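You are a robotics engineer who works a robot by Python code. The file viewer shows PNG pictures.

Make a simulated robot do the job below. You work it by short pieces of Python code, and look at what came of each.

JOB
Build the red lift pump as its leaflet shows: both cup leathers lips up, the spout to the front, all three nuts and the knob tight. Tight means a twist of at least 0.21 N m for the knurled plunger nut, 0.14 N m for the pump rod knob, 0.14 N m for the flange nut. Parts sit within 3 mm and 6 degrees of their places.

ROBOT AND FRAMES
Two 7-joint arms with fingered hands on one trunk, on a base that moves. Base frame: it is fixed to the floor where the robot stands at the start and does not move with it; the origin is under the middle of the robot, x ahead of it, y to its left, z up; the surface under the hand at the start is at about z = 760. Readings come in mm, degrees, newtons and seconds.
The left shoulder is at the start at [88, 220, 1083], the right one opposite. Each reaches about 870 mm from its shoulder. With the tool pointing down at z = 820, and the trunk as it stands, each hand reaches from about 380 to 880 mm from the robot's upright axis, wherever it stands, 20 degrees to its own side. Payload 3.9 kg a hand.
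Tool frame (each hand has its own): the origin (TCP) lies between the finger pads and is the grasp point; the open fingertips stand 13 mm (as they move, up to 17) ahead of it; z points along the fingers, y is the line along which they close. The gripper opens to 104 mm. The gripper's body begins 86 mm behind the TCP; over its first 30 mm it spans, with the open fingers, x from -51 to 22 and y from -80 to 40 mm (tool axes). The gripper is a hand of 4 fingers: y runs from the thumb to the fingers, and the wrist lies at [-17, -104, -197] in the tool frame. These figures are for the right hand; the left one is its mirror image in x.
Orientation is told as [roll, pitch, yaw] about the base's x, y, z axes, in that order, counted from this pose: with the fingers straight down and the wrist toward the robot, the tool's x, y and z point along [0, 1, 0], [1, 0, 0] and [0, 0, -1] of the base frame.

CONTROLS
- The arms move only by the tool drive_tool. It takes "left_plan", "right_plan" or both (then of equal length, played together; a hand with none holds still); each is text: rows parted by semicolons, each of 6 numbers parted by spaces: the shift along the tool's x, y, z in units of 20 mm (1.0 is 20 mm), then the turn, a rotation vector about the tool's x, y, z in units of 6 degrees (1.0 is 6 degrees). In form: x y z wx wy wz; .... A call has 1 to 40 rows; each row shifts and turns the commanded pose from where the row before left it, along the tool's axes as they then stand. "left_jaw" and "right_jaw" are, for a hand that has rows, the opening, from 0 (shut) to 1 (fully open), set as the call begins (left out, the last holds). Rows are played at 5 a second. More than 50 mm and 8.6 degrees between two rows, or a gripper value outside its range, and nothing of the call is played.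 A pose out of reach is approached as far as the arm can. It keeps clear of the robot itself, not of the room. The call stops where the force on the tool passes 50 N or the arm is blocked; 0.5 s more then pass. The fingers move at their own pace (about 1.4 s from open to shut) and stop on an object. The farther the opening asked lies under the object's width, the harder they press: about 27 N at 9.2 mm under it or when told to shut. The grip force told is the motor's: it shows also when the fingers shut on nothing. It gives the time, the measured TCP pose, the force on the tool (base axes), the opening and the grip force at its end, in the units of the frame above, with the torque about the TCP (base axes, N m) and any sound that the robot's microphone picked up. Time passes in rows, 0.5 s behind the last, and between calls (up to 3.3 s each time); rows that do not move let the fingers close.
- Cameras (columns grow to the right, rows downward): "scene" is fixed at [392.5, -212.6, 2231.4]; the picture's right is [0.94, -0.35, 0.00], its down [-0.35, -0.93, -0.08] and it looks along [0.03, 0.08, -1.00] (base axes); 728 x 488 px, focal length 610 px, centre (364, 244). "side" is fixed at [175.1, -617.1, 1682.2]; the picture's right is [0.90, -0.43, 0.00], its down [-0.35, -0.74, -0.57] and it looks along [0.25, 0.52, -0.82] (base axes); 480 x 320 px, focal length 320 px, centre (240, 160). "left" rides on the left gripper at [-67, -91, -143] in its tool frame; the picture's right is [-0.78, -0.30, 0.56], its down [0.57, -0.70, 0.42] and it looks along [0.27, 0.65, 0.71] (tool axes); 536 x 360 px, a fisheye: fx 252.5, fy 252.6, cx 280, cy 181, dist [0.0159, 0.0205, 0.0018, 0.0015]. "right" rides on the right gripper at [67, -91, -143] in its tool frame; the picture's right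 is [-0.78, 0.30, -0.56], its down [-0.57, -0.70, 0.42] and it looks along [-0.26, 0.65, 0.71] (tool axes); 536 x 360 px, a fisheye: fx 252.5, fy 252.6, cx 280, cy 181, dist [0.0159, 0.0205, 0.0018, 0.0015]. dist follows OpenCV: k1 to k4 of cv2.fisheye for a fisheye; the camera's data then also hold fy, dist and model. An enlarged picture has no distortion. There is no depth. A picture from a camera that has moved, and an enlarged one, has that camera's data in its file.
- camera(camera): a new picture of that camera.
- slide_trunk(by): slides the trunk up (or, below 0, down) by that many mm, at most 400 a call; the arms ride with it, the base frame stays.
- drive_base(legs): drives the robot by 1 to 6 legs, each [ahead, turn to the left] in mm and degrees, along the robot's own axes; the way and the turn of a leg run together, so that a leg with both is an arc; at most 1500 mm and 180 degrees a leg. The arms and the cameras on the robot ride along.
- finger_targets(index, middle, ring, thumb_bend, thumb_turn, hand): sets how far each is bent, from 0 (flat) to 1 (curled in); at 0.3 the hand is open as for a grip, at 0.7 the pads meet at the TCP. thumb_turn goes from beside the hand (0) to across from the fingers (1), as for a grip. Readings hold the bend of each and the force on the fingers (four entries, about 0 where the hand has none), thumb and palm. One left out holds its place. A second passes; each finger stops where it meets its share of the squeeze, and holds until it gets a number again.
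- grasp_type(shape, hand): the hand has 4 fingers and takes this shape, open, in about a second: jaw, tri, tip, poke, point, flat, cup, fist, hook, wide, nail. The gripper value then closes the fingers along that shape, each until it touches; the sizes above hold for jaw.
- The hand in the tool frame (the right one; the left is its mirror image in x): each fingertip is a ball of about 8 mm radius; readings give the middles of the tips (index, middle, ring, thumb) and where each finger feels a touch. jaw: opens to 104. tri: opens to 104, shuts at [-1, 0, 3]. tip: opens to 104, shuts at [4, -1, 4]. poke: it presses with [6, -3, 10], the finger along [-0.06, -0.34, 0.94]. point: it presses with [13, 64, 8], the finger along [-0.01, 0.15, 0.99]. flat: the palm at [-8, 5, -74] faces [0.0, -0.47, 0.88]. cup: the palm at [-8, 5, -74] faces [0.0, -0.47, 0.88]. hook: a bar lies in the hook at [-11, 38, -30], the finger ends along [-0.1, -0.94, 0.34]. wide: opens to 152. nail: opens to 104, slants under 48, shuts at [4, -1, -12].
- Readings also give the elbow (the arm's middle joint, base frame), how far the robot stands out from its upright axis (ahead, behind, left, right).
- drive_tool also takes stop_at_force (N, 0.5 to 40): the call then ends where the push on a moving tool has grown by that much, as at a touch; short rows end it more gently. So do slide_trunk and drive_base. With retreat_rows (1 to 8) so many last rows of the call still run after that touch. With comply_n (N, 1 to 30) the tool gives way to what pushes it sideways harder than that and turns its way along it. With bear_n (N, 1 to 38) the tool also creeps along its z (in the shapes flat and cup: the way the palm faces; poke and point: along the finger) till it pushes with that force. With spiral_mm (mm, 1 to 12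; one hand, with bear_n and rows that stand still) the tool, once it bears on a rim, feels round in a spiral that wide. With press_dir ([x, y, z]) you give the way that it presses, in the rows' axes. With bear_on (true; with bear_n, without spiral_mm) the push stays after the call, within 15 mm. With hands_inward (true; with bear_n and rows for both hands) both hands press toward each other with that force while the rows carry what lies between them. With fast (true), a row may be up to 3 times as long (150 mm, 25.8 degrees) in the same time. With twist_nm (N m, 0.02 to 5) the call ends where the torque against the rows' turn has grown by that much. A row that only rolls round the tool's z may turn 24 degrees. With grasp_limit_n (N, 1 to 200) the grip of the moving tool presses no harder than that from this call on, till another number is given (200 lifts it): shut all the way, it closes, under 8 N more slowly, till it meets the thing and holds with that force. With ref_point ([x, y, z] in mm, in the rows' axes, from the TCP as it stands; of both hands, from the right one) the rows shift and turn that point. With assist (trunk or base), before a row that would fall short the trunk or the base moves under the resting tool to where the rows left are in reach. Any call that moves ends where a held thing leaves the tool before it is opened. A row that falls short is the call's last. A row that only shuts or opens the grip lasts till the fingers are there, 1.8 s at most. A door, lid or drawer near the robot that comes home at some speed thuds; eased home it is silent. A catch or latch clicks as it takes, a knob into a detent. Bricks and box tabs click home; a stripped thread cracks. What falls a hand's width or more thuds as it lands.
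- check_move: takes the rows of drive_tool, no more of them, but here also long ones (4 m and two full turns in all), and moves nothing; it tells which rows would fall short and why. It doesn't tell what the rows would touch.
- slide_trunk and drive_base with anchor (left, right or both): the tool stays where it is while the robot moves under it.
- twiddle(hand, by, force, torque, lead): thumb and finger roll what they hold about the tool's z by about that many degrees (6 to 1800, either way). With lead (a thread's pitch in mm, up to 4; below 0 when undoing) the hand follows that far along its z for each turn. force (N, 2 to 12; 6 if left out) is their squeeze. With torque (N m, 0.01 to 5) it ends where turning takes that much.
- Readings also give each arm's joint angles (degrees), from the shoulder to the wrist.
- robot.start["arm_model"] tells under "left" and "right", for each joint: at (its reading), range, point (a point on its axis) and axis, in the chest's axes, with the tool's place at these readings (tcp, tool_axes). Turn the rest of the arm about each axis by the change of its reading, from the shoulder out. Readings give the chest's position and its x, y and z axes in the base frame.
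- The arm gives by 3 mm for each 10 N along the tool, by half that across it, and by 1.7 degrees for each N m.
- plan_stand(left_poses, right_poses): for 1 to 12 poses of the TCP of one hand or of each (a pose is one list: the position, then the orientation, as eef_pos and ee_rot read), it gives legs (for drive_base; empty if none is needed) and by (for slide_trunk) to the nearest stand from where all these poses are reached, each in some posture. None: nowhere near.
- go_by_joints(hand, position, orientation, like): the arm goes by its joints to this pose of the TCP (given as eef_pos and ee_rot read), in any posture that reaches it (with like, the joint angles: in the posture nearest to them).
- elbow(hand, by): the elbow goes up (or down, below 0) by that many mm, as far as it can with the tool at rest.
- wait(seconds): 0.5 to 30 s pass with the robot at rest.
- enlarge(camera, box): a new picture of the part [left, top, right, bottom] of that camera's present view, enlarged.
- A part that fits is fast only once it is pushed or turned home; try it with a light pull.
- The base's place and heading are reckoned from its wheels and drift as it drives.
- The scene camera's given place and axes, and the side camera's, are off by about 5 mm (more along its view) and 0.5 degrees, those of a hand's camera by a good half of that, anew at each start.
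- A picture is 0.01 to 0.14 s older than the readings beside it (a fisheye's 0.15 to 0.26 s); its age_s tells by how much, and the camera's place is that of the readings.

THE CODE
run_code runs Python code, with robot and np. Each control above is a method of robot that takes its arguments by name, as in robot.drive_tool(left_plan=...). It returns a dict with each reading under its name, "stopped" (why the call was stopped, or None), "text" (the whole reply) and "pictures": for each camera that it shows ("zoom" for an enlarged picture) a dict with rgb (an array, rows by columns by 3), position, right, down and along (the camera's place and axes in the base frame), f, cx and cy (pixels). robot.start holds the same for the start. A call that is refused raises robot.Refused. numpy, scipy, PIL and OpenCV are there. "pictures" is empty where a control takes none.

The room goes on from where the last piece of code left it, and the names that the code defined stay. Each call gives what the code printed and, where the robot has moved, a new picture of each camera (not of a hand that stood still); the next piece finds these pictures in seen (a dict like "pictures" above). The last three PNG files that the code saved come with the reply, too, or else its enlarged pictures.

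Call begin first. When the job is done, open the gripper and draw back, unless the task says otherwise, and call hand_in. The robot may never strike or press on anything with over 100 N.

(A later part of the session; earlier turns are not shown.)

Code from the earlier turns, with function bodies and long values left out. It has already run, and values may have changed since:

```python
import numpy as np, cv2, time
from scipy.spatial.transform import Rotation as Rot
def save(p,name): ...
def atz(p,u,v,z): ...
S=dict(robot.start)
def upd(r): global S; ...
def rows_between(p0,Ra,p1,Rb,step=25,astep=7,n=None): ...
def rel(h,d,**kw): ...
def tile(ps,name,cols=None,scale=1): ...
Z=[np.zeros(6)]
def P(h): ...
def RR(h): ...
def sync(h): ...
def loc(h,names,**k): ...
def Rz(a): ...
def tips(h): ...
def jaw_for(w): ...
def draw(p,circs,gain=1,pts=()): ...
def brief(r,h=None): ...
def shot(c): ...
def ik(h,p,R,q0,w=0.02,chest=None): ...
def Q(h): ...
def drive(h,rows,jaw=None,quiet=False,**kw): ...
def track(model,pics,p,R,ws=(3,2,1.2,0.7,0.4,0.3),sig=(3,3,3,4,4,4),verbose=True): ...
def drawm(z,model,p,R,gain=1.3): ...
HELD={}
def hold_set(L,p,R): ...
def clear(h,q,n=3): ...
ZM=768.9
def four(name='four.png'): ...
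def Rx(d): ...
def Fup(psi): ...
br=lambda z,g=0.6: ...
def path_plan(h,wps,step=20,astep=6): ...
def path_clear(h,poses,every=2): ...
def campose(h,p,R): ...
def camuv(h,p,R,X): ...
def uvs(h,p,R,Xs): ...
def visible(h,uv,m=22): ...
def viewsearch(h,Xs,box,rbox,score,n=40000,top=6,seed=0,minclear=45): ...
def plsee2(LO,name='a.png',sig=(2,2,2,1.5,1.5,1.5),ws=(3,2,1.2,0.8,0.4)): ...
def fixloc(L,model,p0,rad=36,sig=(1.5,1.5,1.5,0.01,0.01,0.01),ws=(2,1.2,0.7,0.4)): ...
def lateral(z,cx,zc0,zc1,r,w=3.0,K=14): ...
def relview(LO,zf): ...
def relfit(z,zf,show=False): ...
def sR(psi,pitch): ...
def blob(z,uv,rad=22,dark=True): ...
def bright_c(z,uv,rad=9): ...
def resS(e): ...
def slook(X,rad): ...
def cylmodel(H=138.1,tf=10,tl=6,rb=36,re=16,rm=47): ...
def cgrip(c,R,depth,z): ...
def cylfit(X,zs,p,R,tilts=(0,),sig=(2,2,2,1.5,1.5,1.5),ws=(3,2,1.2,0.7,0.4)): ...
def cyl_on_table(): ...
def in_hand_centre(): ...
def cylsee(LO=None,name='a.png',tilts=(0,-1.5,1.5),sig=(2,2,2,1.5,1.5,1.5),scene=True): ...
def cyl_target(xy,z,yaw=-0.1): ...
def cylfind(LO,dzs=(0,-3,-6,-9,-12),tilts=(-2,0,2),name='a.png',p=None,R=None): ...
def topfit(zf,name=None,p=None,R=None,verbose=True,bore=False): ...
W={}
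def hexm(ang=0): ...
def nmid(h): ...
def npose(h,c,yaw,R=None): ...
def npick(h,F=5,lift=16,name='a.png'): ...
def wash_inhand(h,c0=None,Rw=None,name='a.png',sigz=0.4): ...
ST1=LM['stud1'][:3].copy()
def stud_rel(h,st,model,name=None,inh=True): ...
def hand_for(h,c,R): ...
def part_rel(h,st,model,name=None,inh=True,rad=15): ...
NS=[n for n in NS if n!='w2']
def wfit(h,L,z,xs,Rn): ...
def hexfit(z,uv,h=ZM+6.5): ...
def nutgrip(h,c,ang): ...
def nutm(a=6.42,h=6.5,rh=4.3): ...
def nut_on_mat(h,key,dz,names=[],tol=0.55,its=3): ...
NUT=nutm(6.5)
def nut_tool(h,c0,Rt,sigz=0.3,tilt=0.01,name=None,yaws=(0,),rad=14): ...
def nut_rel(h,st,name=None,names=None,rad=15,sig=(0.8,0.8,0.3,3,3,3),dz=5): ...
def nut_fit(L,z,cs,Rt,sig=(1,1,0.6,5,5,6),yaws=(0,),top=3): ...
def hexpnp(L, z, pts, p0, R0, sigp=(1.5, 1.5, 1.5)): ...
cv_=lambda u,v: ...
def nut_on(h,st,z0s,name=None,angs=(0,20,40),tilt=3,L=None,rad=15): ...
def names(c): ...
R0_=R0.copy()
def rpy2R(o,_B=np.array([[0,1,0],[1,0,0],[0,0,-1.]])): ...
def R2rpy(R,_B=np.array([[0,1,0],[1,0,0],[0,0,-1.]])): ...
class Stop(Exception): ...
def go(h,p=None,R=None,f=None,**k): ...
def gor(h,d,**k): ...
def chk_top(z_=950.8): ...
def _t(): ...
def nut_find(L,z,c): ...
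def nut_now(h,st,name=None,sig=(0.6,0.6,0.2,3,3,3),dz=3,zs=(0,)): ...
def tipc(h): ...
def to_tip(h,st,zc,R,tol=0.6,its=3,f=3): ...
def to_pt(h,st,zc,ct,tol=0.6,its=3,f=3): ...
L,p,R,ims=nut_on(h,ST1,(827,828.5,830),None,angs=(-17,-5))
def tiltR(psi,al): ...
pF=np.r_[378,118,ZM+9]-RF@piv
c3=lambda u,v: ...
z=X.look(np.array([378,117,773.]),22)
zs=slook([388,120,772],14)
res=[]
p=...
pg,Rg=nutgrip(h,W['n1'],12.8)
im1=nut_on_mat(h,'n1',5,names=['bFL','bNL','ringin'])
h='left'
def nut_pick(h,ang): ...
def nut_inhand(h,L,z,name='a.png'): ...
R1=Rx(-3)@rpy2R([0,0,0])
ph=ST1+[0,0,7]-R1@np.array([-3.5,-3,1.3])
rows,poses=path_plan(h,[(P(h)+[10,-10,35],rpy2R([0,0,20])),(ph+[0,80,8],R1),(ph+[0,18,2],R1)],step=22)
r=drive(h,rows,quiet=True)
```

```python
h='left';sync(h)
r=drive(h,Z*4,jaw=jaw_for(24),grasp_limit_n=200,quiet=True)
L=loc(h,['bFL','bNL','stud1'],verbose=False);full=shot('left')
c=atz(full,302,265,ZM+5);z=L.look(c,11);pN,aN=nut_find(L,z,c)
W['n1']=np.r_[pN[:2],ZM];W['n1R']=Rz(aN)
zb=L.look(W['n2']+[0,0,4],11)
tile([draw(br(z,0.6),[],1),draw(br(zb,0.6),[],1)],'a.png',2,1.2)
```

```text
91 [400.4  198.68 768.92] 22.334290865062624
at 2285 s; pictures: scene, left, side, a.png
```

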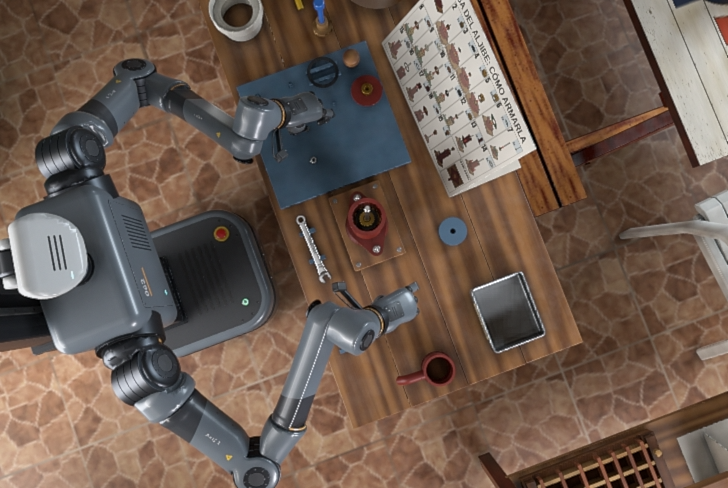

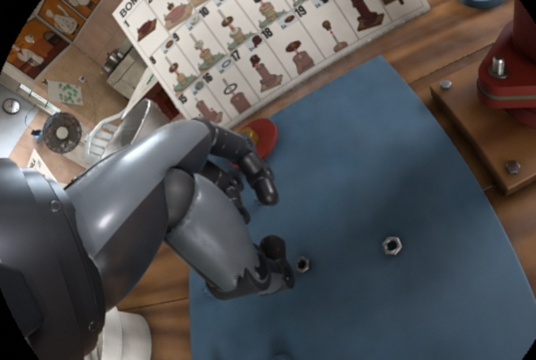

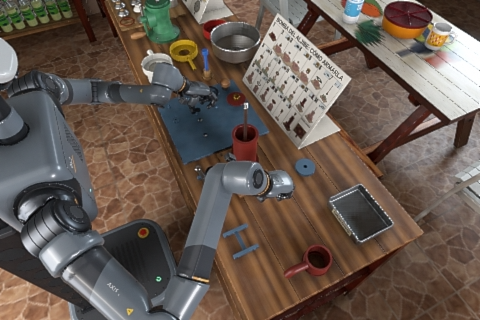

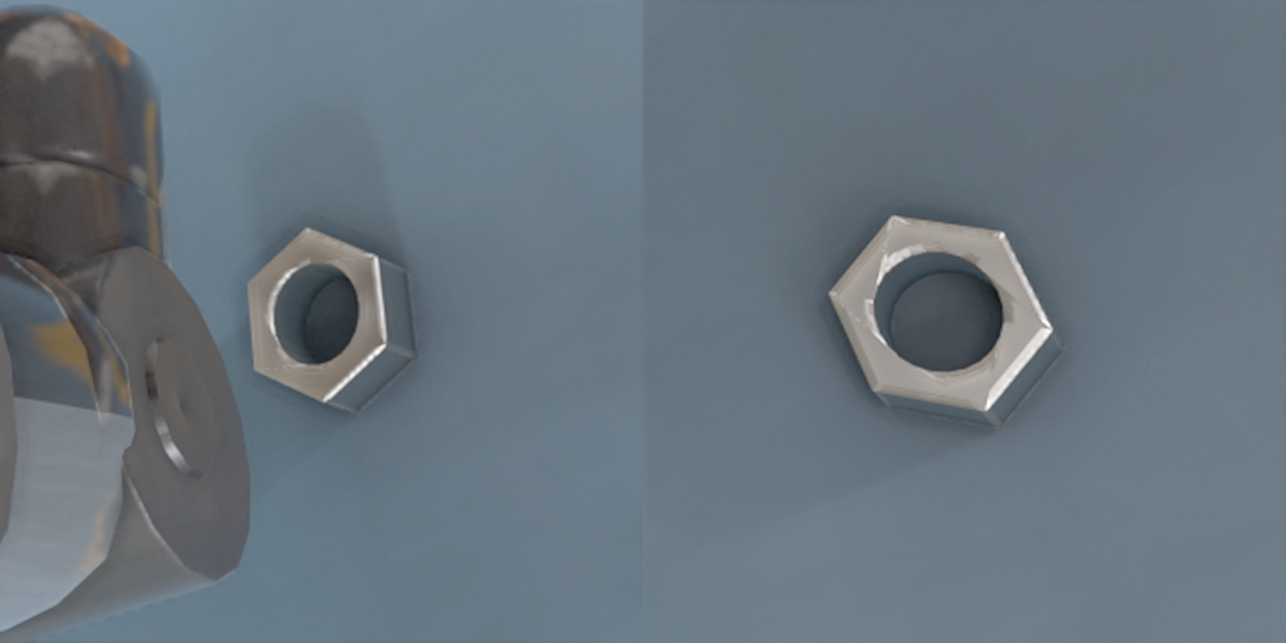

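```python
h='left'
def nut_pick2(h,key,names,k=0,name='a.png',pre=True):
    s=-1 if h=='left' else 1
    ang=np.degrees(np.arctan2(W[key+'R'][1,0],W[key+'R'][0,0]))+60*k
    Rg=rpy2R([0,0,ang-s*8]);ct=np.array([s*3.4,-2.8,0.2]);pg=W[key]-Rg@ct
    if pre:
        go(h,pg+[0,0,35],Rg,step=15)
        go(h,pg+[0,0,3],Rg,step=8,hold=2,f=3)
    for i in range(5):
        L=loc(h,names,verbose=False);z=L.look(W[key]+[0,0,4],16);best=None
        for d in([0,0],[1,0],[-1,0],[0,1],[0,-1]):
            q,Rq=track(NUT,[z],W[key]+np.r_[d,0],W[key+'R'],sig=(1.5,1.5,0.2,0.01,0.01,4),ws=(1.0,0.6,0.35,0.2),verbose=False)
            if best is None or LASTINL>best[0]: best=(LASTINL,q,Rq)
        n,q,Rq=best;e=q-(L.p+L.R@ct);print('  nut',q,n,'err',e,L.n)
        if np.hypot(*e[:2])<0.6 and abs(e[2])<0.5: break
        gor(h,e*0.85,step=4,hold=2,f=3)
    im0=drawm(br(z,0.6),NUT,q,Rq)
    r=drive(h,Z*12,jaw=0.0,grasp_limit_n=3,quiet=True);brief(r,h)
    gor(h,[0,0,4],step=2,hold=2)
    for i in range(2): r=robot.wait(seconds=1.5);upd(r);print('   w',S[h+'_gripper_width'],S[h+'_touch'])
    L=loc(h,names,verbose=False);z=L.look(W[key]+[0,0,7],15)
    p,R=nut_inhand(h,L,z,name='b.png');save(im0,name)
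    return p,R
p,R=nut_pick2(h,'n1',['bFL','bNL','ringin','stud1'])
```

```text
L pos [401.2 201.6 804.8] rot [-0.1 -0.1 30.4] F [-0.4  0.2  0. ] T [-0.03  0.02  0.  ] w 23.7 gf 0.1 t 2286.0
  extra {'stops so far': '2, the hardest at 74 N'}
L pos [402.7 202.3 772.3] rot [ 0.  -0.1 30.3] F [ 0.2  -0.04 -0.36] T [ 0.01 -0.04  0.03] w 23.7 gf 0.1 t 2287.8
  extra {'stops so far': '2, the hardest at 74 N'}
  nut [399.93 199.23 769.06] 104 err [-0.81  0.35 -3.78] ['bFL']
L pos [400.4 202.7 768.9] rot [ 0.  -0.1 30.3] F [ 0.31 -0.15 -0.07] T [ 0.01 -0.02 -0.01] w 23.7 gf 0.0 t 2289.1
  extra {'stops so far': '2, the hardest at 74 N'}
  nut [400.19 199.54 769.17] 109 err [ 0.46 -0.22 -0.88] ['bFL']
L pos [400.5 202.8 768.3] rot [ 0.  -0.1 30.3] F [ 0.3  -0.12 -0.2 ] T [0.   0.01 0.01] w 23.7 gf 0.0 t 2290.4
  extra {'stops so far': '2, the hardest at 74 N'}
  nut [400.46 199.27 769.11] 107 err [ 0.39  0.31 -0.22] ['bFL']
L pos [401.5 202.1 769.5] rot [-0.1 -0.1 30.3] F [-0.06  0.05  1.18] T [ 0.02  0.01 -0.04] w 5.7 gf 2.8 t 2294.3
   touch [[-4.4, 2.5, -5.6], None, None, [-0.4, -10.7, -5.8]] ff [4.4, 0.1, 0.1, 0.1, 4.8]
  extra {'stops so far': '2, the hardest at 74 N'}
L pos [401.7 202.  773.2] rot [-0.1 -0.1 30.3] F [ 0.19 -0.19  0.2 ] T [0.01 0.02 0.  ] w 5.4 gf 3.3 t 2295.2
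   touch [[-3.1, 2.9, -4.6], None, None, [0.0, -10.1, -5.1]] ff [4.0, 0.0, 0.0, 0.1, 3.9]
  extra {'stops so far': '2, the hardest at 74 N'}
   w 5.4 [[-3.6, 2.8, -4.6], None, None, [0.1, -9.0, -4.8]]
   w 5.4 [[-2.3, 3.0, -4.7], None, None, [-0.4, -10.7, -5.1]]
   94 [398.51 198.89 772.84] tool [-3.19 -4.1   0.5 ] tilt [ 0.8 -0.7] ang 21.4
   94 [398.99 199.81 771.74] tool [-2.64 -3.23  1.61] tilt [-0.9 -3.1] ang 20.5
   87 [398.46 198.75 772.95] tool [-3.29 -4.22  0.4 ] tilt [0.6 1.1] ang 20.9
at 2299 s; pictures: scene, left, side, b.png, a.png
```

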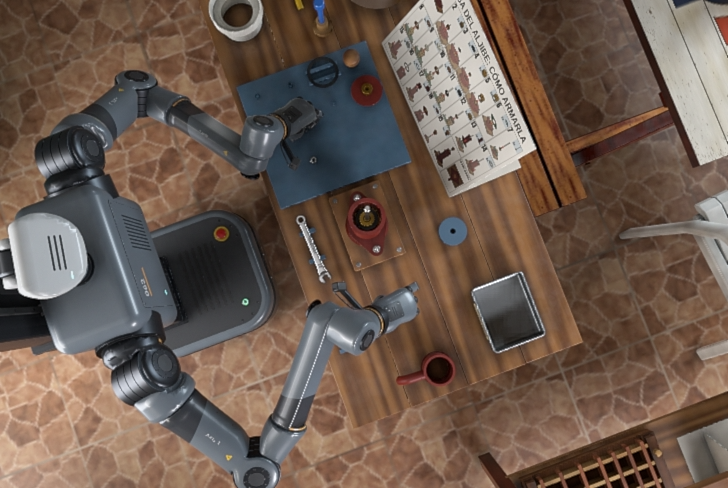

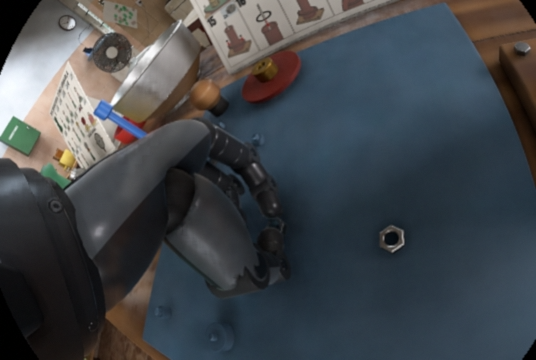

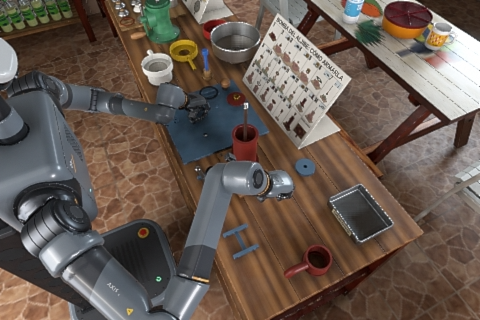

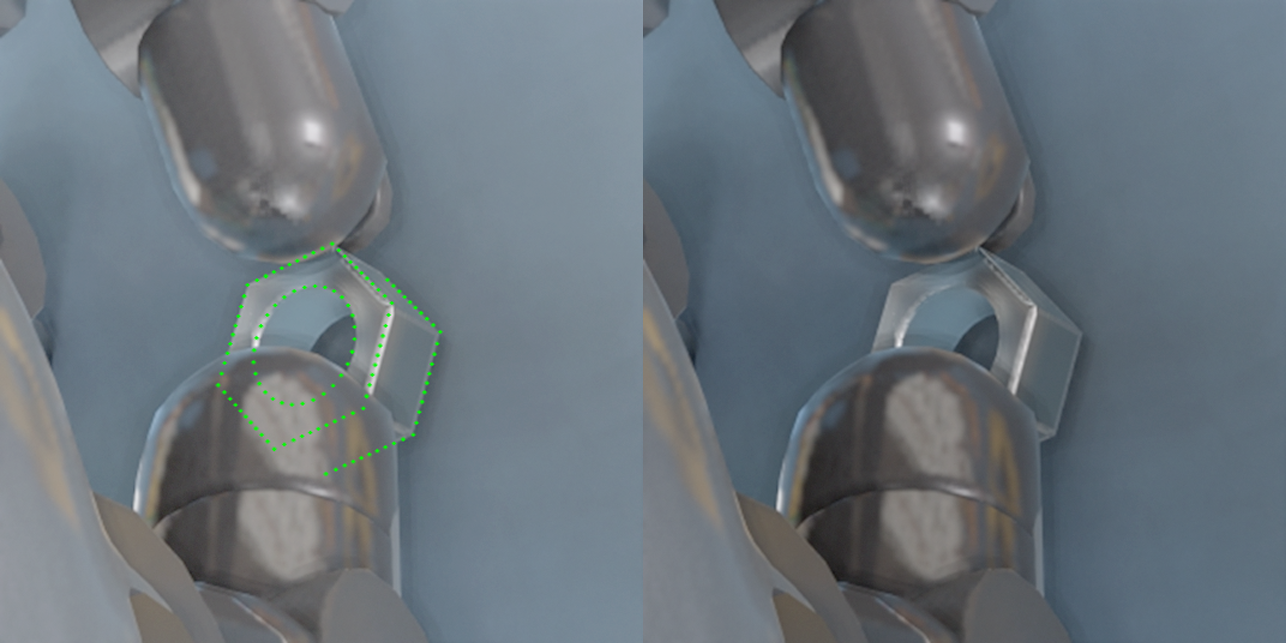

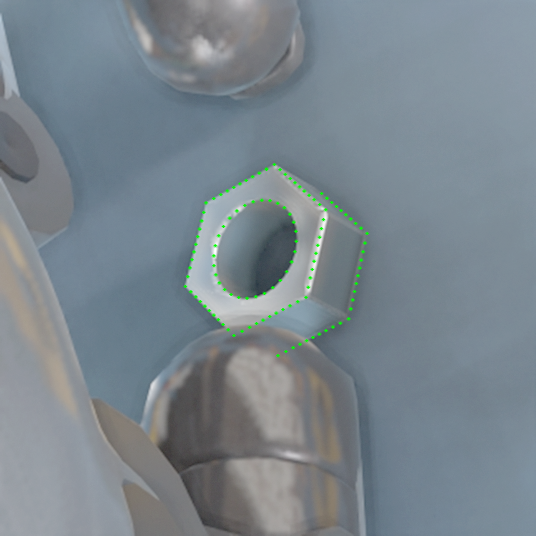

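```python
h='left'
HELD[h]=(np.array([-2.9,-3.65,1.05]),HELD[h][1])
def nut_onto(h,st,zmin=827.8):
    for i in range(4):
        L,e,R,z=nut_now(h,st,'b.png')
        if np.hypot(*e[:2])<0.6 and e[2]<2.2: break
        gor(h,[-0.85*e[0],-0.85*e[1],1.3-e[2]],step=2,hold=1,f=2)
    assert np.hypot(*e[:2])<0.9
    gor(h,[-0.6*e[0],-0.6*e[1],-e[2]-2.5],step=1,hold=1,f=1.8)
    L,e,R,z=nut_now(h,st,'b.png')
    r=rel(h,[-0.5*e[0],-0.5*e[1],zmin-st[2]-e[2]],step=0.7,hold=3,quiet=True,stop_at_force=1.8);brief(r,h)
    a_=np.degrees(np.arctan2(R[1,0],R[0,0]))
    return nut_on(h,st,(827.3,828.5,829.7,831),'a.png',angs=(a_,))
R1=Rx(-2.5)@rpy2R([0,0,0])
ph=hand_for(h,ST1+[0,0,6],R1)
rows,poses=path_plan(h,[(P(h)+[5,-5,30],rpy2R([0,0,25])),(ph+[-10,80,4],R1),(ph+[0,18,2],R1)],step=20)
r=drive(h,rows,quiet=True);brief(r,h);assert not r['stopped']
go(h,ph,R1,step=8,hold=1,f=2.5)
L,p,R,ims=nut_onto(h,ST1)
```

```text
L pos [460.9  10.2 844.7] rot [-2.6  0.   0.3] F [ 0.4  0.3 -1. ] T [-0.02 -0.01  0.01] w 5.3 gf 2.6 t 2302.2
   touch [[-2.9, 3.0, -4.4], None, None, [-0.6, -10.1, -4.9]] ff [3.8, 0.0, 0.1, 0.0, 3.9]
  extra {'stops so far': '2, the hardest at 74 N'}
L pos [458.8  -9.  841.9] rot [-2.4 -0.1  0.3] F [ 0.1  0.7 -0.1] T [-0.02  0.    0.01] w 5.3 gf 2.6 t 2303.5
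   touch [[-3.5, 3.1, -5.1], None, None, [-1.4, -10.1, -5.1]] ff [3.8, 0.0, 0.0, 0.0, 4.0]
  extra {'stops so far': '2, the hardest at 74 N'}
   89 [455.65 -11.44 841.17] tool [-2.99 -3.94  0.97] tilt [2.  2.1] ang -8.5
  err [ 0.45 -1.34  4.38] by held [ 0.74 -1.25  4.3 ] hand [459.58  -8.4  842.01] ['stud2', 'bNL', 'bNR', 'bFR']
L pos [458.6  -7.5 839.7] rot [-2.6  0.   0.2] F [ 0.8 -0.3  0.3] T [-0.03  0.01 -0.02] w 5.3 gf 3.0 t 2304.8
   touch [[-3.0, 2.9, -5.7], None, None, [-1.4, -9.7, -5.7]] ff [3.8, 0.0, 0.1, 0.1, 4.0]
  extra {'stops so far': '2, the hardest at 74 N'}
   95 [454.77  -9.91 838.05] tool [-2.81 -3.59  1.19] tilt [-2.5 -0. ] ang -10.0
  err [-0.43  0.19  1.26] by held [-0.49  0.11  1.4 ] hand [458.35  -7.04 839.12] ['stud2', 'bNL', 'bNR', 'bFR']
L pos [459.4  -7.3 837.1] rot [-2.5  0.   0.2] F [0.  0.6 0.1] T [ 0.   -0.04  0.  ] w 5.3 gf 3.6 t 2306.4
   touch [[-2.8, 3.1, -5.0], None, None, [-0.6, -9.5, -4.6]] ff [3.8, 0.0, 0.1, 0.0, 3.9]
  extra {'stops so far': '2, the hardest at 74 N'}
   88 [455.51 -10.43 834.82] tool [-3.04 -3.92  0.92] tilt [1.4 2.3] ang -8.4
  err [ 0.31 -0.33 -1.98] by held [ 0.57 -0.2  -2.11] hand [459.41  -7.35 835.6 ] ['stud2', 'bNL', 'bNR', 'bFR']
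L pos [458.2  -7.  832.1] rot [-2.6  0.   0.1] F [-0.4 -0.2  0.7] T [-0.03  0.03  0.01] w 5.3 gf 3.1 t 2309.1
   touch [[-2.2, 2.1, -5.1], None, None, [-1.1, -10.3, -5.5]] ff [3.9, 0.1, 0.0, 0.0, 4.2]
  STOPPED: stopped in row 8 (left hand): the force on the tool changed by as much as was asked; the commanded pose now li
  extra {'stops so far': '2, the hardest at 74 N'}
L pos [458.2  -7.  832.1] rot [-2.6  0.   0.1] F [-0.4 -0.2  0.7] T [-0.03  0.03  0.01] w 5.3 gf 3.1 t 2309.1
   touch [[-2.2, 2.1, -5.1], None, None, [-1.1, -10.3, -5.5]] ff [3.9, 0.1, 0.0, 0.0, 4.2]
  STOPPED: stopped in row 8 (left hand): the force on the tool changed by as much as was asked; the commanded pose now li
  extra {'stops so far': '2, the hardest at 74 N'}
   95 [455.52 -10.19 829.64] tool [-2.75 -3.74  1.28] tilt [-1.  -0.9] ang 50.2
   94 [455.05 -10.41 830.04] tool [-2.99 -4.21  0.89] tilt [3.2 0.7] ang 50.6
at 2310 s; pictures: scene, left, side, b.png, a.png
```

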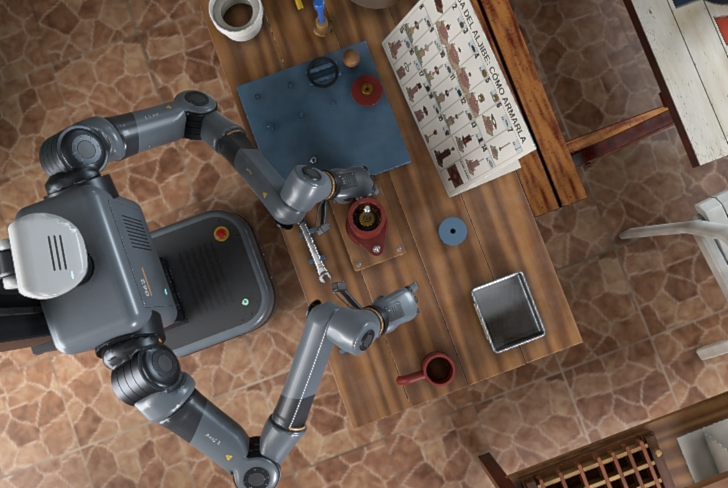

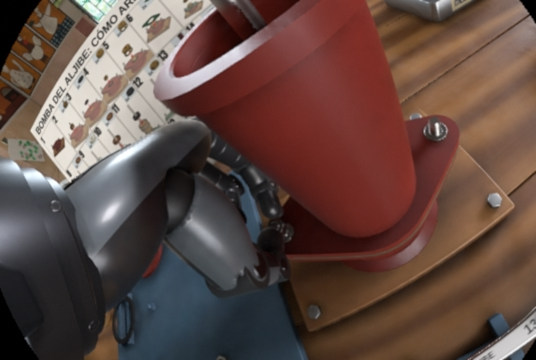

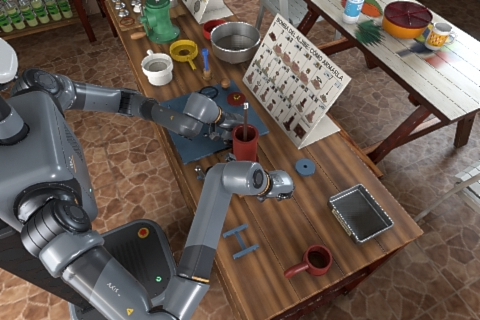

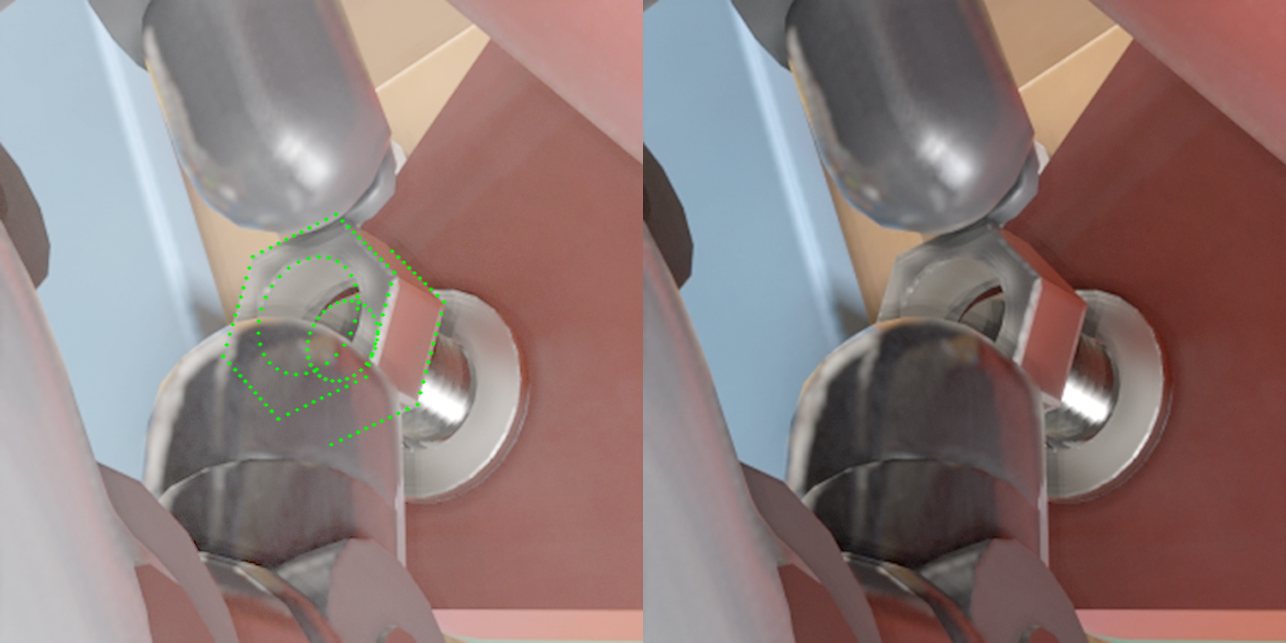

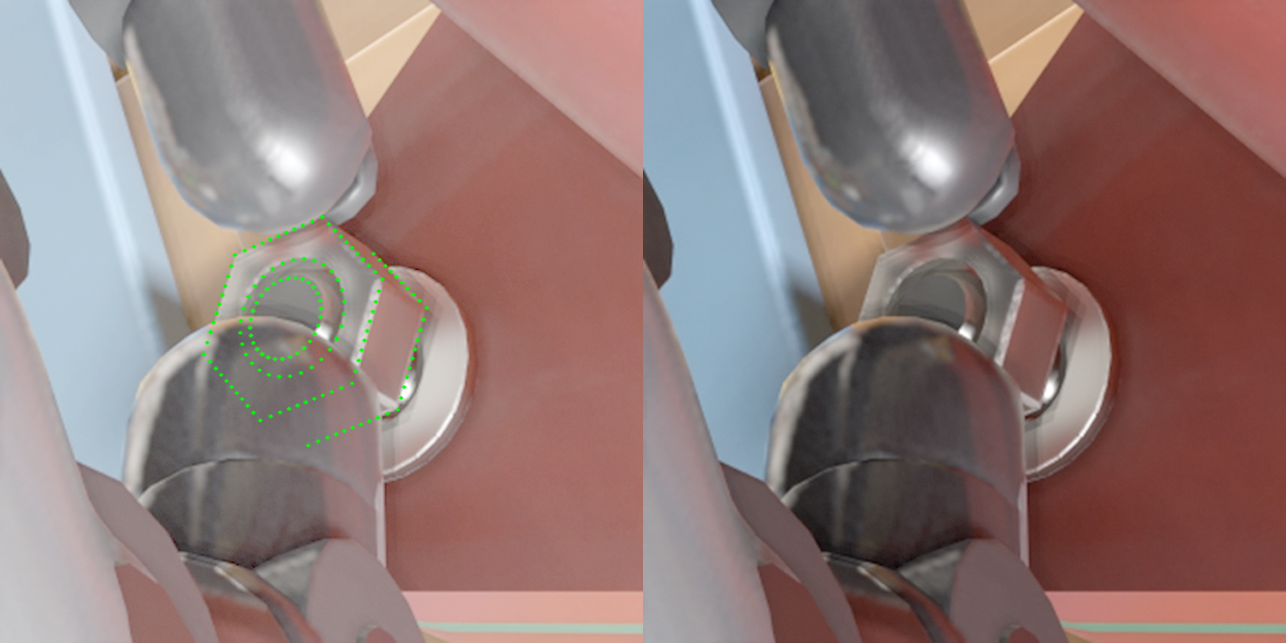

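```python
h='left'
def twid(h,**k):
    r=robot.twiddle(hand=h,**k);upd(r);sync(h)
    print('TW',k,'->',{x:r.get(x) for x in('fingers rolled','strokes','stopped')},'pos',r[h+'_eef_pos'],r[h+'_ee_rot'],'F',r[h+'_contact_force'],'w',r[h+'_gripper_width'],'t',r['clock'])
    ex=[l for l in r['text'].split('\n') if not l.startswith(('left','right','clock','trunk','robot','stands','chest','fingers rolled','strokes','stopped:'))];print('   ',ex)
    return r
r=twid(h,by=180,force=5,torque=0.1,lead=1.25)
L,p,R,ims=nut_on(h,ST1,(828.3,829.3,830.3),'a.png',angs=(0,15,30,45),tilt=1)
```

```text
TW {'by': 180, 'force': 5, 'torque': 0.1, 'lead': 1.25} -> {'fingers rolled': 83.0, 'strokes': 2, 'stopped': 'the grip shut on nothing'} pos [456.9, -8.9, 831.8] [-2.6, 0.2, 6.4] F [0.9, -0.4, 0.3] w 0.2 t 2330.1
    ['stops so far: 2, the hardest at 74 N']
   78 [455.23 -10.22 829.19] tool [-1.48 -1.34  2.91] tilt [-0.6  0.6] ang 44.8
   75 [455.29 -10.   828.01] tool [-1.21 -1.26  4.09] tilt [1.4 1.6] ang 48.8
at 2331 s; pictures: scene, left, side, a.png
```

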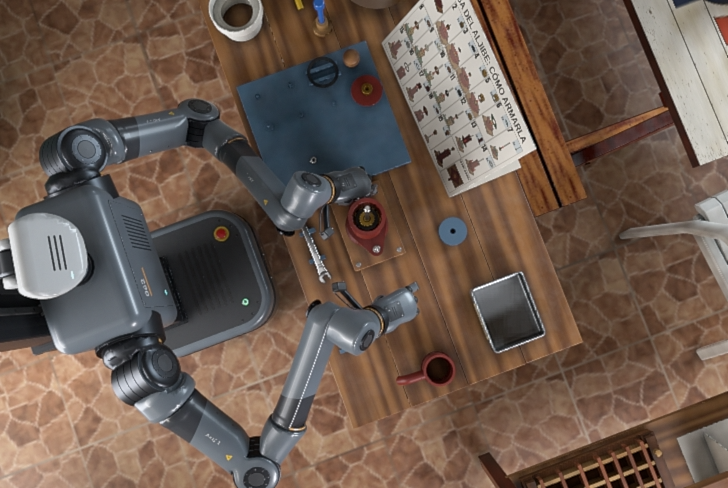

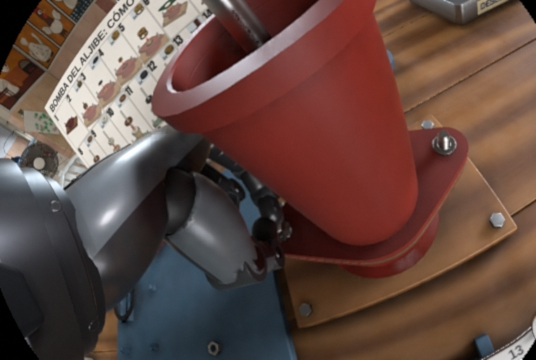

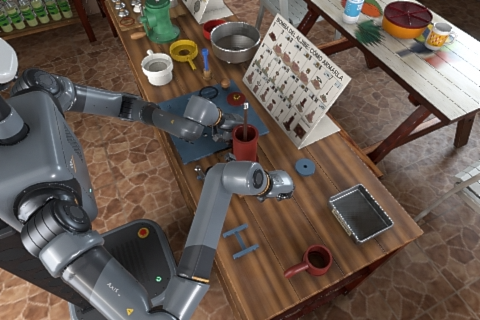

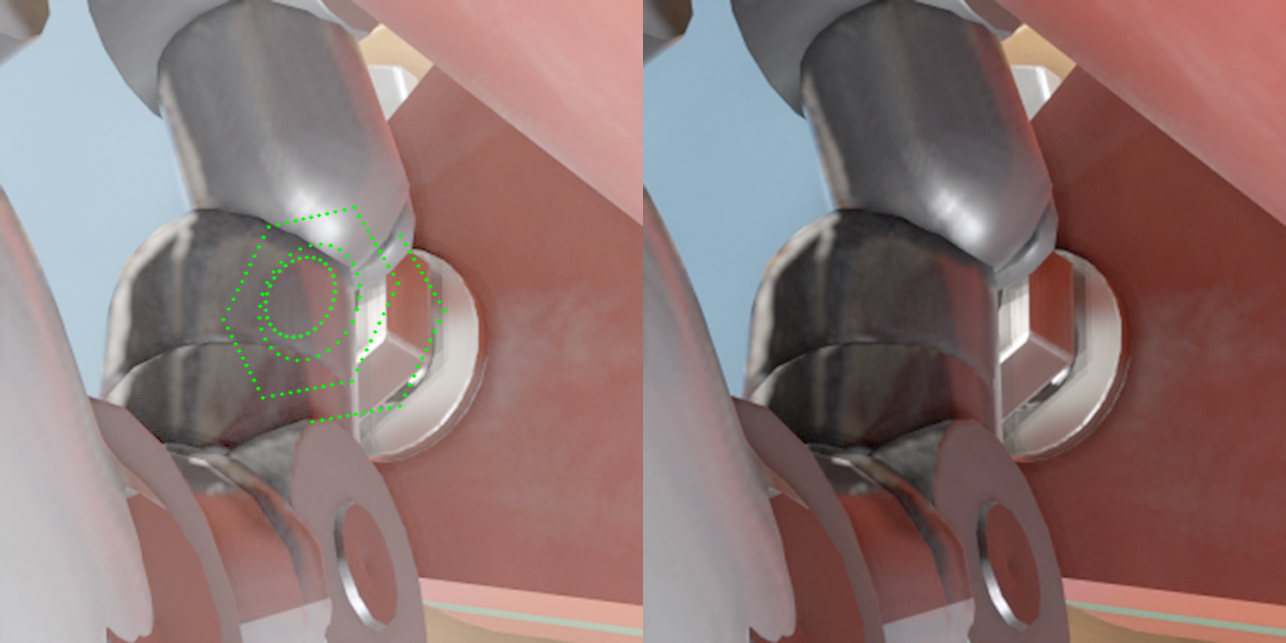

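```python
h='left'
r=drive(h,Z*5,jaw=jaw_for(24),grasp_limit_n=200,quiet=True);brief(r,h);sync(h)
gor(h,[0,2,20],step=8,f=3)
R1=Rx(-2)@rpy2R([0,0,5])
go(h,[458,30,876],R1,step=12,f=5)
L,p,R,ims=nut_on(h,ST1,(828.6,829.6),'a.png',angs=(0,15,30,45),tilt=0.3)
assert S['left_eef_pos'][2]>865 and S['left_eef_pos'][1]>25
r=robot.grasp_type(shape='tip',hand=h);upd(r)
r=drive(h,Z*6,jaw=jaw_for(22),quiet=True)
go(h,np.r_[ST1[:2],852]-R1@tipc(h),R1,step=8,hold=1,f=3)
go(h,np.r_[ST1[:2],836]-R1@tipc(h),R1,step=5,hold=1,f=3)
L=to_tip(h,ST1,834.6,R1)
r=drive(h,Z*8,jaw=jaw_for(6),grasp_limit_n=4,quiet=True);brief(r,h);print(tips(h)[[0,3]].tolist())
```

```text
L pos [456.9  -8.9 831.8] rot [-2.6  0.2  6.4] F [ 0.16 -0.17  0.56] T [0.02 0.   0.  ] w 24.5 gf 0.2 t 2332.4
  extra {'stops so far': '2, the hardest at 74 N'}
L pos [458.2  -6.6 851.8] rot [-2.6  0.2  6.4] F [ 0.4  0.3 -0.5] T [ 0.03 -0.05  0.01] w 24.5 gf 0.1 t 2333.7
  extra {'stops so far': '2, the hardest at 74 N'}
L pos [456.6  31.8 875.2] rot [-1.9  0.5  5.4] F [-0.3  0.5 -0.1] T [-0.01 -0.01 -0.01] w 24.5 gf 0.1 t 2335.8
  extra {'stops so far': '2, the hardest at 74 N'}
   111 [455.2  -10.32 829.6 ] tool [-39.03  -4.66  47.07] tilt [-0.3 -0.3] ang 16.2
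   111 [455.18 -10.33 829.65] tool [-39.04  -4.68  47.01] tilt [-0.3 -0.3] ang 16.3
L pos [454.9  -6.5 856.1] rot [-1.9  0.3  4.9] F [-0.2 -0.4  0.9] T [ 0.01 -0.02  0.  ] w 19.9 gf 0.1 t 2342.7
  extra {'stops so far': '2, the hardest at 74 N'}
L pos [456.1  -5.3 841.5] rot [-2.  -0.1  5. ] F [0.8 0.4 0.3] T [-0.03 -0.04  0.  ] w 19.9 gf 0.2 t 2343.9
  extra {'stops so far': '2, the hardest at 74 N'}
   e [-0.88 -0.12 -2.62]
L pos [455.7  -7.3 838.5] rot [-2.  -0.1  5. ] F [ 0.04 -0.11  0.17] T [0.03 0.   0.  ] w 19.9 gf 0.0 t 2345.2
  extra {'stops so far': '2, the hardest at 74 N'}
   e [ 0.18  0.58 -0.62]
L pos [455.7  -7.3 838.5] rot [-2.  -0.1  5. ] F [-0.01  0.29  0.41] T [ 0.   -0.02  0.01] w 19.9 gf 0.1 t 2346.4
  extra {'stops so far': '2, the hardest at 74 N'}
   e [ 0.16  0.58 -0.61]
L pos [454.6  -5.8 837.4] rot [-2.  -0.1  5. ] F [-0.08  0.16  0.09] T [-0.03  0.01  0.02] w 19.9 gf 0.1 t 2347.7
  extra {'stops so far': '2, the hardest at 74 N'}
L pos [454.7  -6.1 837.4] rot [-2.  -0.1  5. ] F [ 0.47 -0.64  0.04] T [ 0.   -0.01 -0.01] w 7.5 gf 3.0 t 2350.2
   touch [[-6.2, 7.1, 3.9], None, None, [-1.2, -7.3, 2.1]] ff [2.8, 0.1, 0.1, 0.0, 1.9]
  extra {'stops so far': '2, the hardest at 74 N'}
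[[-8.0, 9.1, 4.7], [0.8, -12.2, 1.7]]
at 2350 s; pictures: scene, left, side, a.png
```

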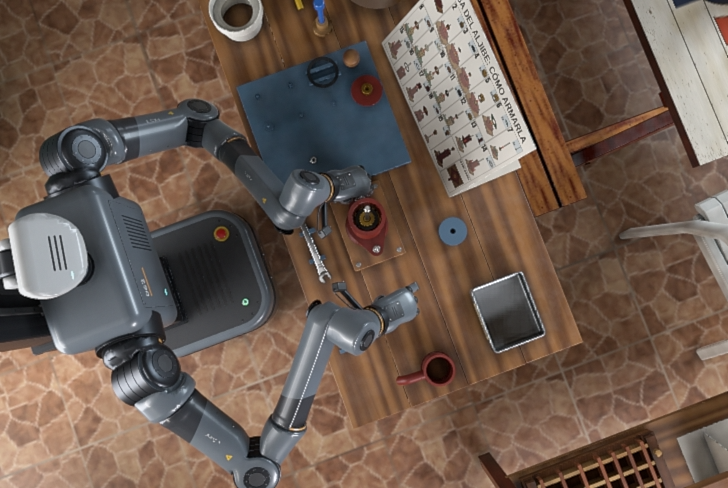

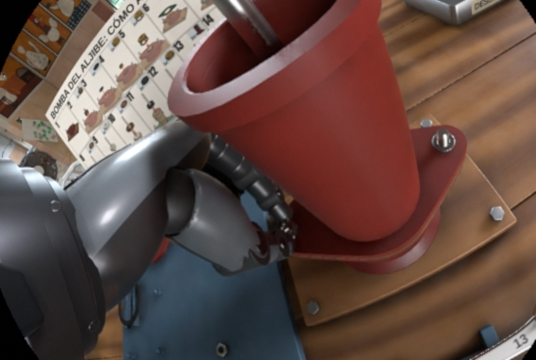

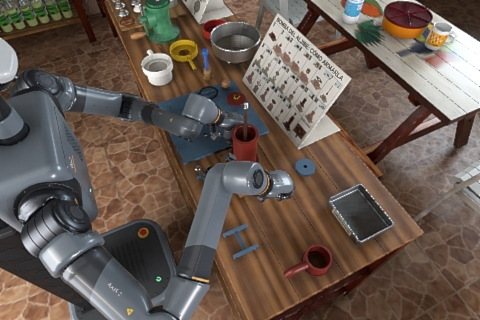

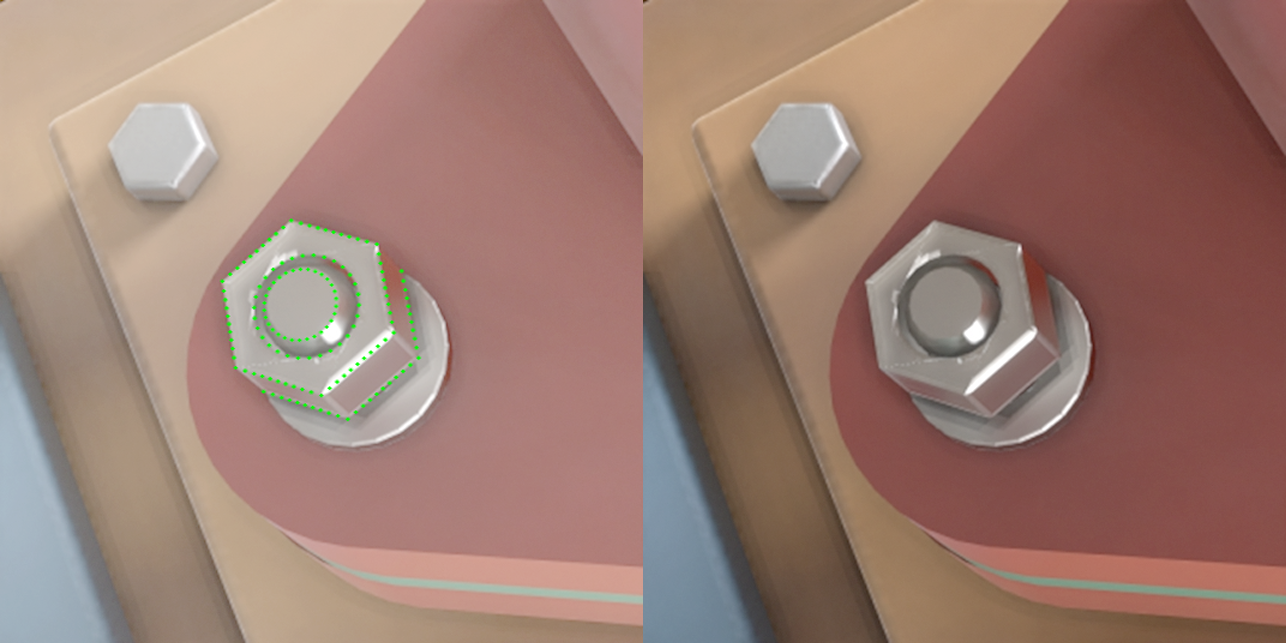

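```python
h='left'
r=twid(h,by=360,force=4,torque=0.1,lead=1.25);print(tips(h)[[0,3]].tolist(),S['left_touch'])
L,p,R,ims=nut_on(h,ST1,(827.5,828.5,829.5),'a.png',angs=(0,15,30,45),tilt=0.3);print(L.p+L.R@tipc(h))
```

```text
TW {'by': 360, 'force': 4, 'torque': 0.1, 'lead': 1.25} -> {'fingers rolled': 41.0, 'strokes': 1, 'stopped': 'the grip shut on nothing'} pos [453.0, -5.4, 851.0] [-3.2, -2.0, -4.6] F [0.5, -0.3, -0.7] w 0.1 t 2361.9
    ['stops so far: 2, the hardest at 74 N']
[[-7.2, 3.5, 3.9], [0.8, -7.1, 3.7]] [[-6.2, 7.1, 3.9], None, None, [-1.2, -7.3, 2.1]]
   67 [455.32 -10.09 828.96] tool [-2.83  0.8  20.7 ] tilt [ 0.1 -0.2] ang 5.5
   59 [454.97  -9.64 828.39] tool [-2.38  0.4  21.23] tilt [ 0. -0.] ang 5.2
[453.72 -10.21 846.05]
at 2365 s; pictures: scene, left, side, a.png
```

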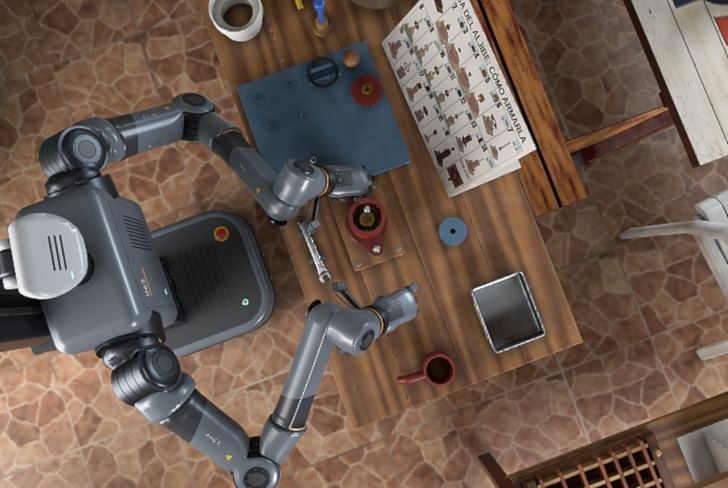

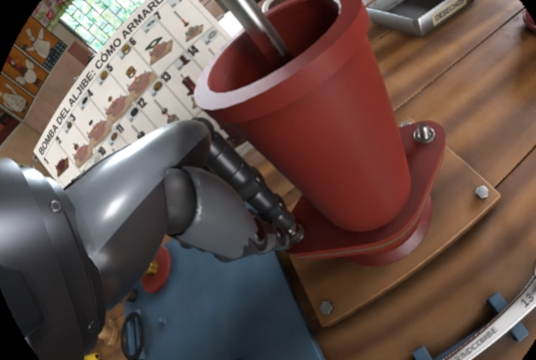

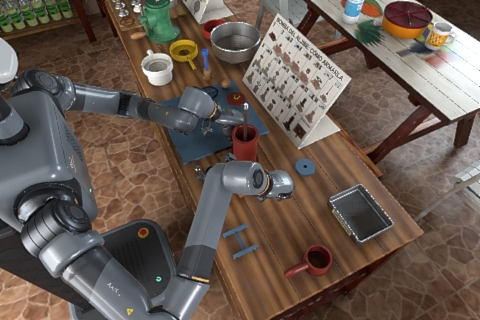

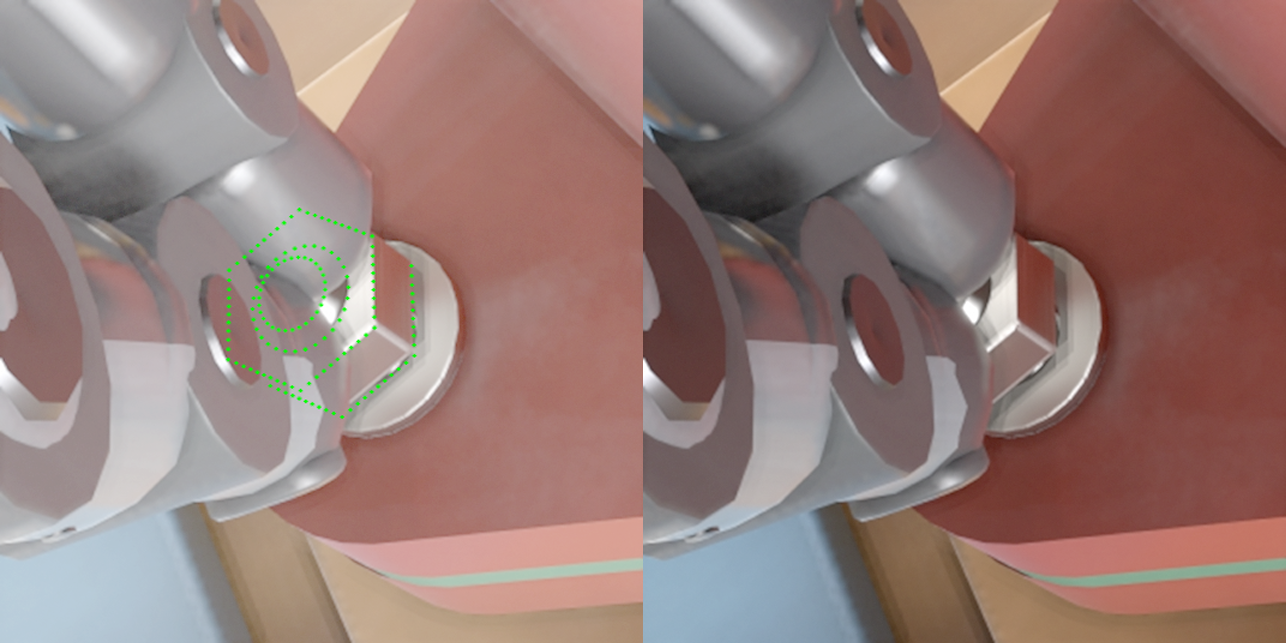

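```python
h='left'
r=drive(h,Z*5,jaw=jaw_for(22),grasp_limit_n=200,quiet=True);sync(h)
def RN(h,psi,lean=6): return Rx(-lean if h=='left' else lean)@rpy2R([0,0,psi])
def yaw_rows(h,psi0,psi1,dz=0,lean=6,n=None,ct=None):
    ct=tipc(h) if ct is None else ct
    n=n or max(1,int(np.ceil(abs(psi1-psi0)/7.5)));p,R=P(h),RR(h);c=p+R@ct;rows=[]
    for i in range(1,n+1):
        R1=RN(h,psi0+(psi1-psi0)*i/n,lean);p1=c+[0,0,dz*i/n]-R1@ct
        rows.append(list(np.r_[R.T@(p1-p)/20,np.degrees(Rot.from_matrix(R.T@R1).as_rotvec())/6]));p,R=p1,R1
    return rows
print(rows_between(P(h),RR(h),P(h)+[0,0,2],Rz(3)@RR(h),25,7),Z)
for psi in(-30,-20,0,20,30,40):
    R=RN(h,psi);p=np.r_[ST1[:2],834.5]-R@tipc(h);q,e=ik(h,p,R,Q(h));print(psi,np.round(q),clear(h,q,3))
go(h,np.r_[ST1[:2],846]-RN(h,0)@tipc(h),RN(h,0),step=5,astep=3,f=3)
go(h,np.r_[ST1[:2],837]-RN(h,0)@tipc(h),RN(h,0),step=5,hold=1,f=3)
r=drive(h,yaw_rows(h,0,30,n=8),stop_at_force=2.5,quiet=True);brief(r,h);print(Q(h))
four('four.png')
```

```text
[array([-0.01,  0.  , -0.1 , -0.03,  0.02, -0.5 ])] [array([0., 0., 0., 0., 0., 0.])]
-30 [ 39.  27. -38. 110.  34. -78.  31.] [(7, 'palm', 'cyl'), (42, 'palm', 'rod'), (52, 'neck', 'cyl')]
-20 [ 39.  25. -40. 110.  27. -82.  42.] [(10, 'palm', 'cyl'), (45, 'palm', 'rod'), (46, 'neck', 'cyl')]
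0 [ 40.  20. -43. 108.  16. -93.  60.] [(14, 'palm', 'cyl'), (33, 'neck', 'cyl'), (37, 'cam', 'cyl')]
20 [  42.   14.  -44.  103.    8. -105.   76.] [(11, 'palm', 'cyl'), (16, 'neck', 'cyl'), (20, 'cam', 'cyl')]
30 [  44.   11.  -44.   99.    6. -110.   83.] [(6, 'neck', 'cyl'), (6, 'palm', 'cyl'), (16, 'cam', 'cyl')]
40 [  38.   -6.  -33.   90.  -16. -113.   77.] [(-4, 'neck', 'cyl'), (-1, 'palm', 'cyl'), (8, 'cam', 'rod')]
L pos [455.2  -6.7 848.2] rot [-6.1  0.   0.1] F [ 0.7  0.1 -0.8] T [0.   0.01 0.03] w 18.1 gf 0.1 t 2370.4
  extra {'stops so far': '2, the hardest at 74 N'}
L pos [456.4  -6.  838.7] rot [-6.   0.   0.1] F [-0.2  0.2 -0.1] T [0.03 0.02 0.02] w 18.1 gf 0.0 t 2371.4
  extra {'stops so far': '2, the hardest at 74 N'}
L pos [454.   -7.1 838.9] rot [-5.   3.3 29.9] F [ 0.2 -0.3 -0.8] T [-0.01 -0.02  0.01] w 18.1 gf 0.1 t 2373.4
  extra {'stops so far': '2, the hardest at 74 N'}
[  44.8   11.6  -44.8   98.9    7.7 -110.8   84.7]
at 2373 s; pictures: scene, left, side, four.png
```

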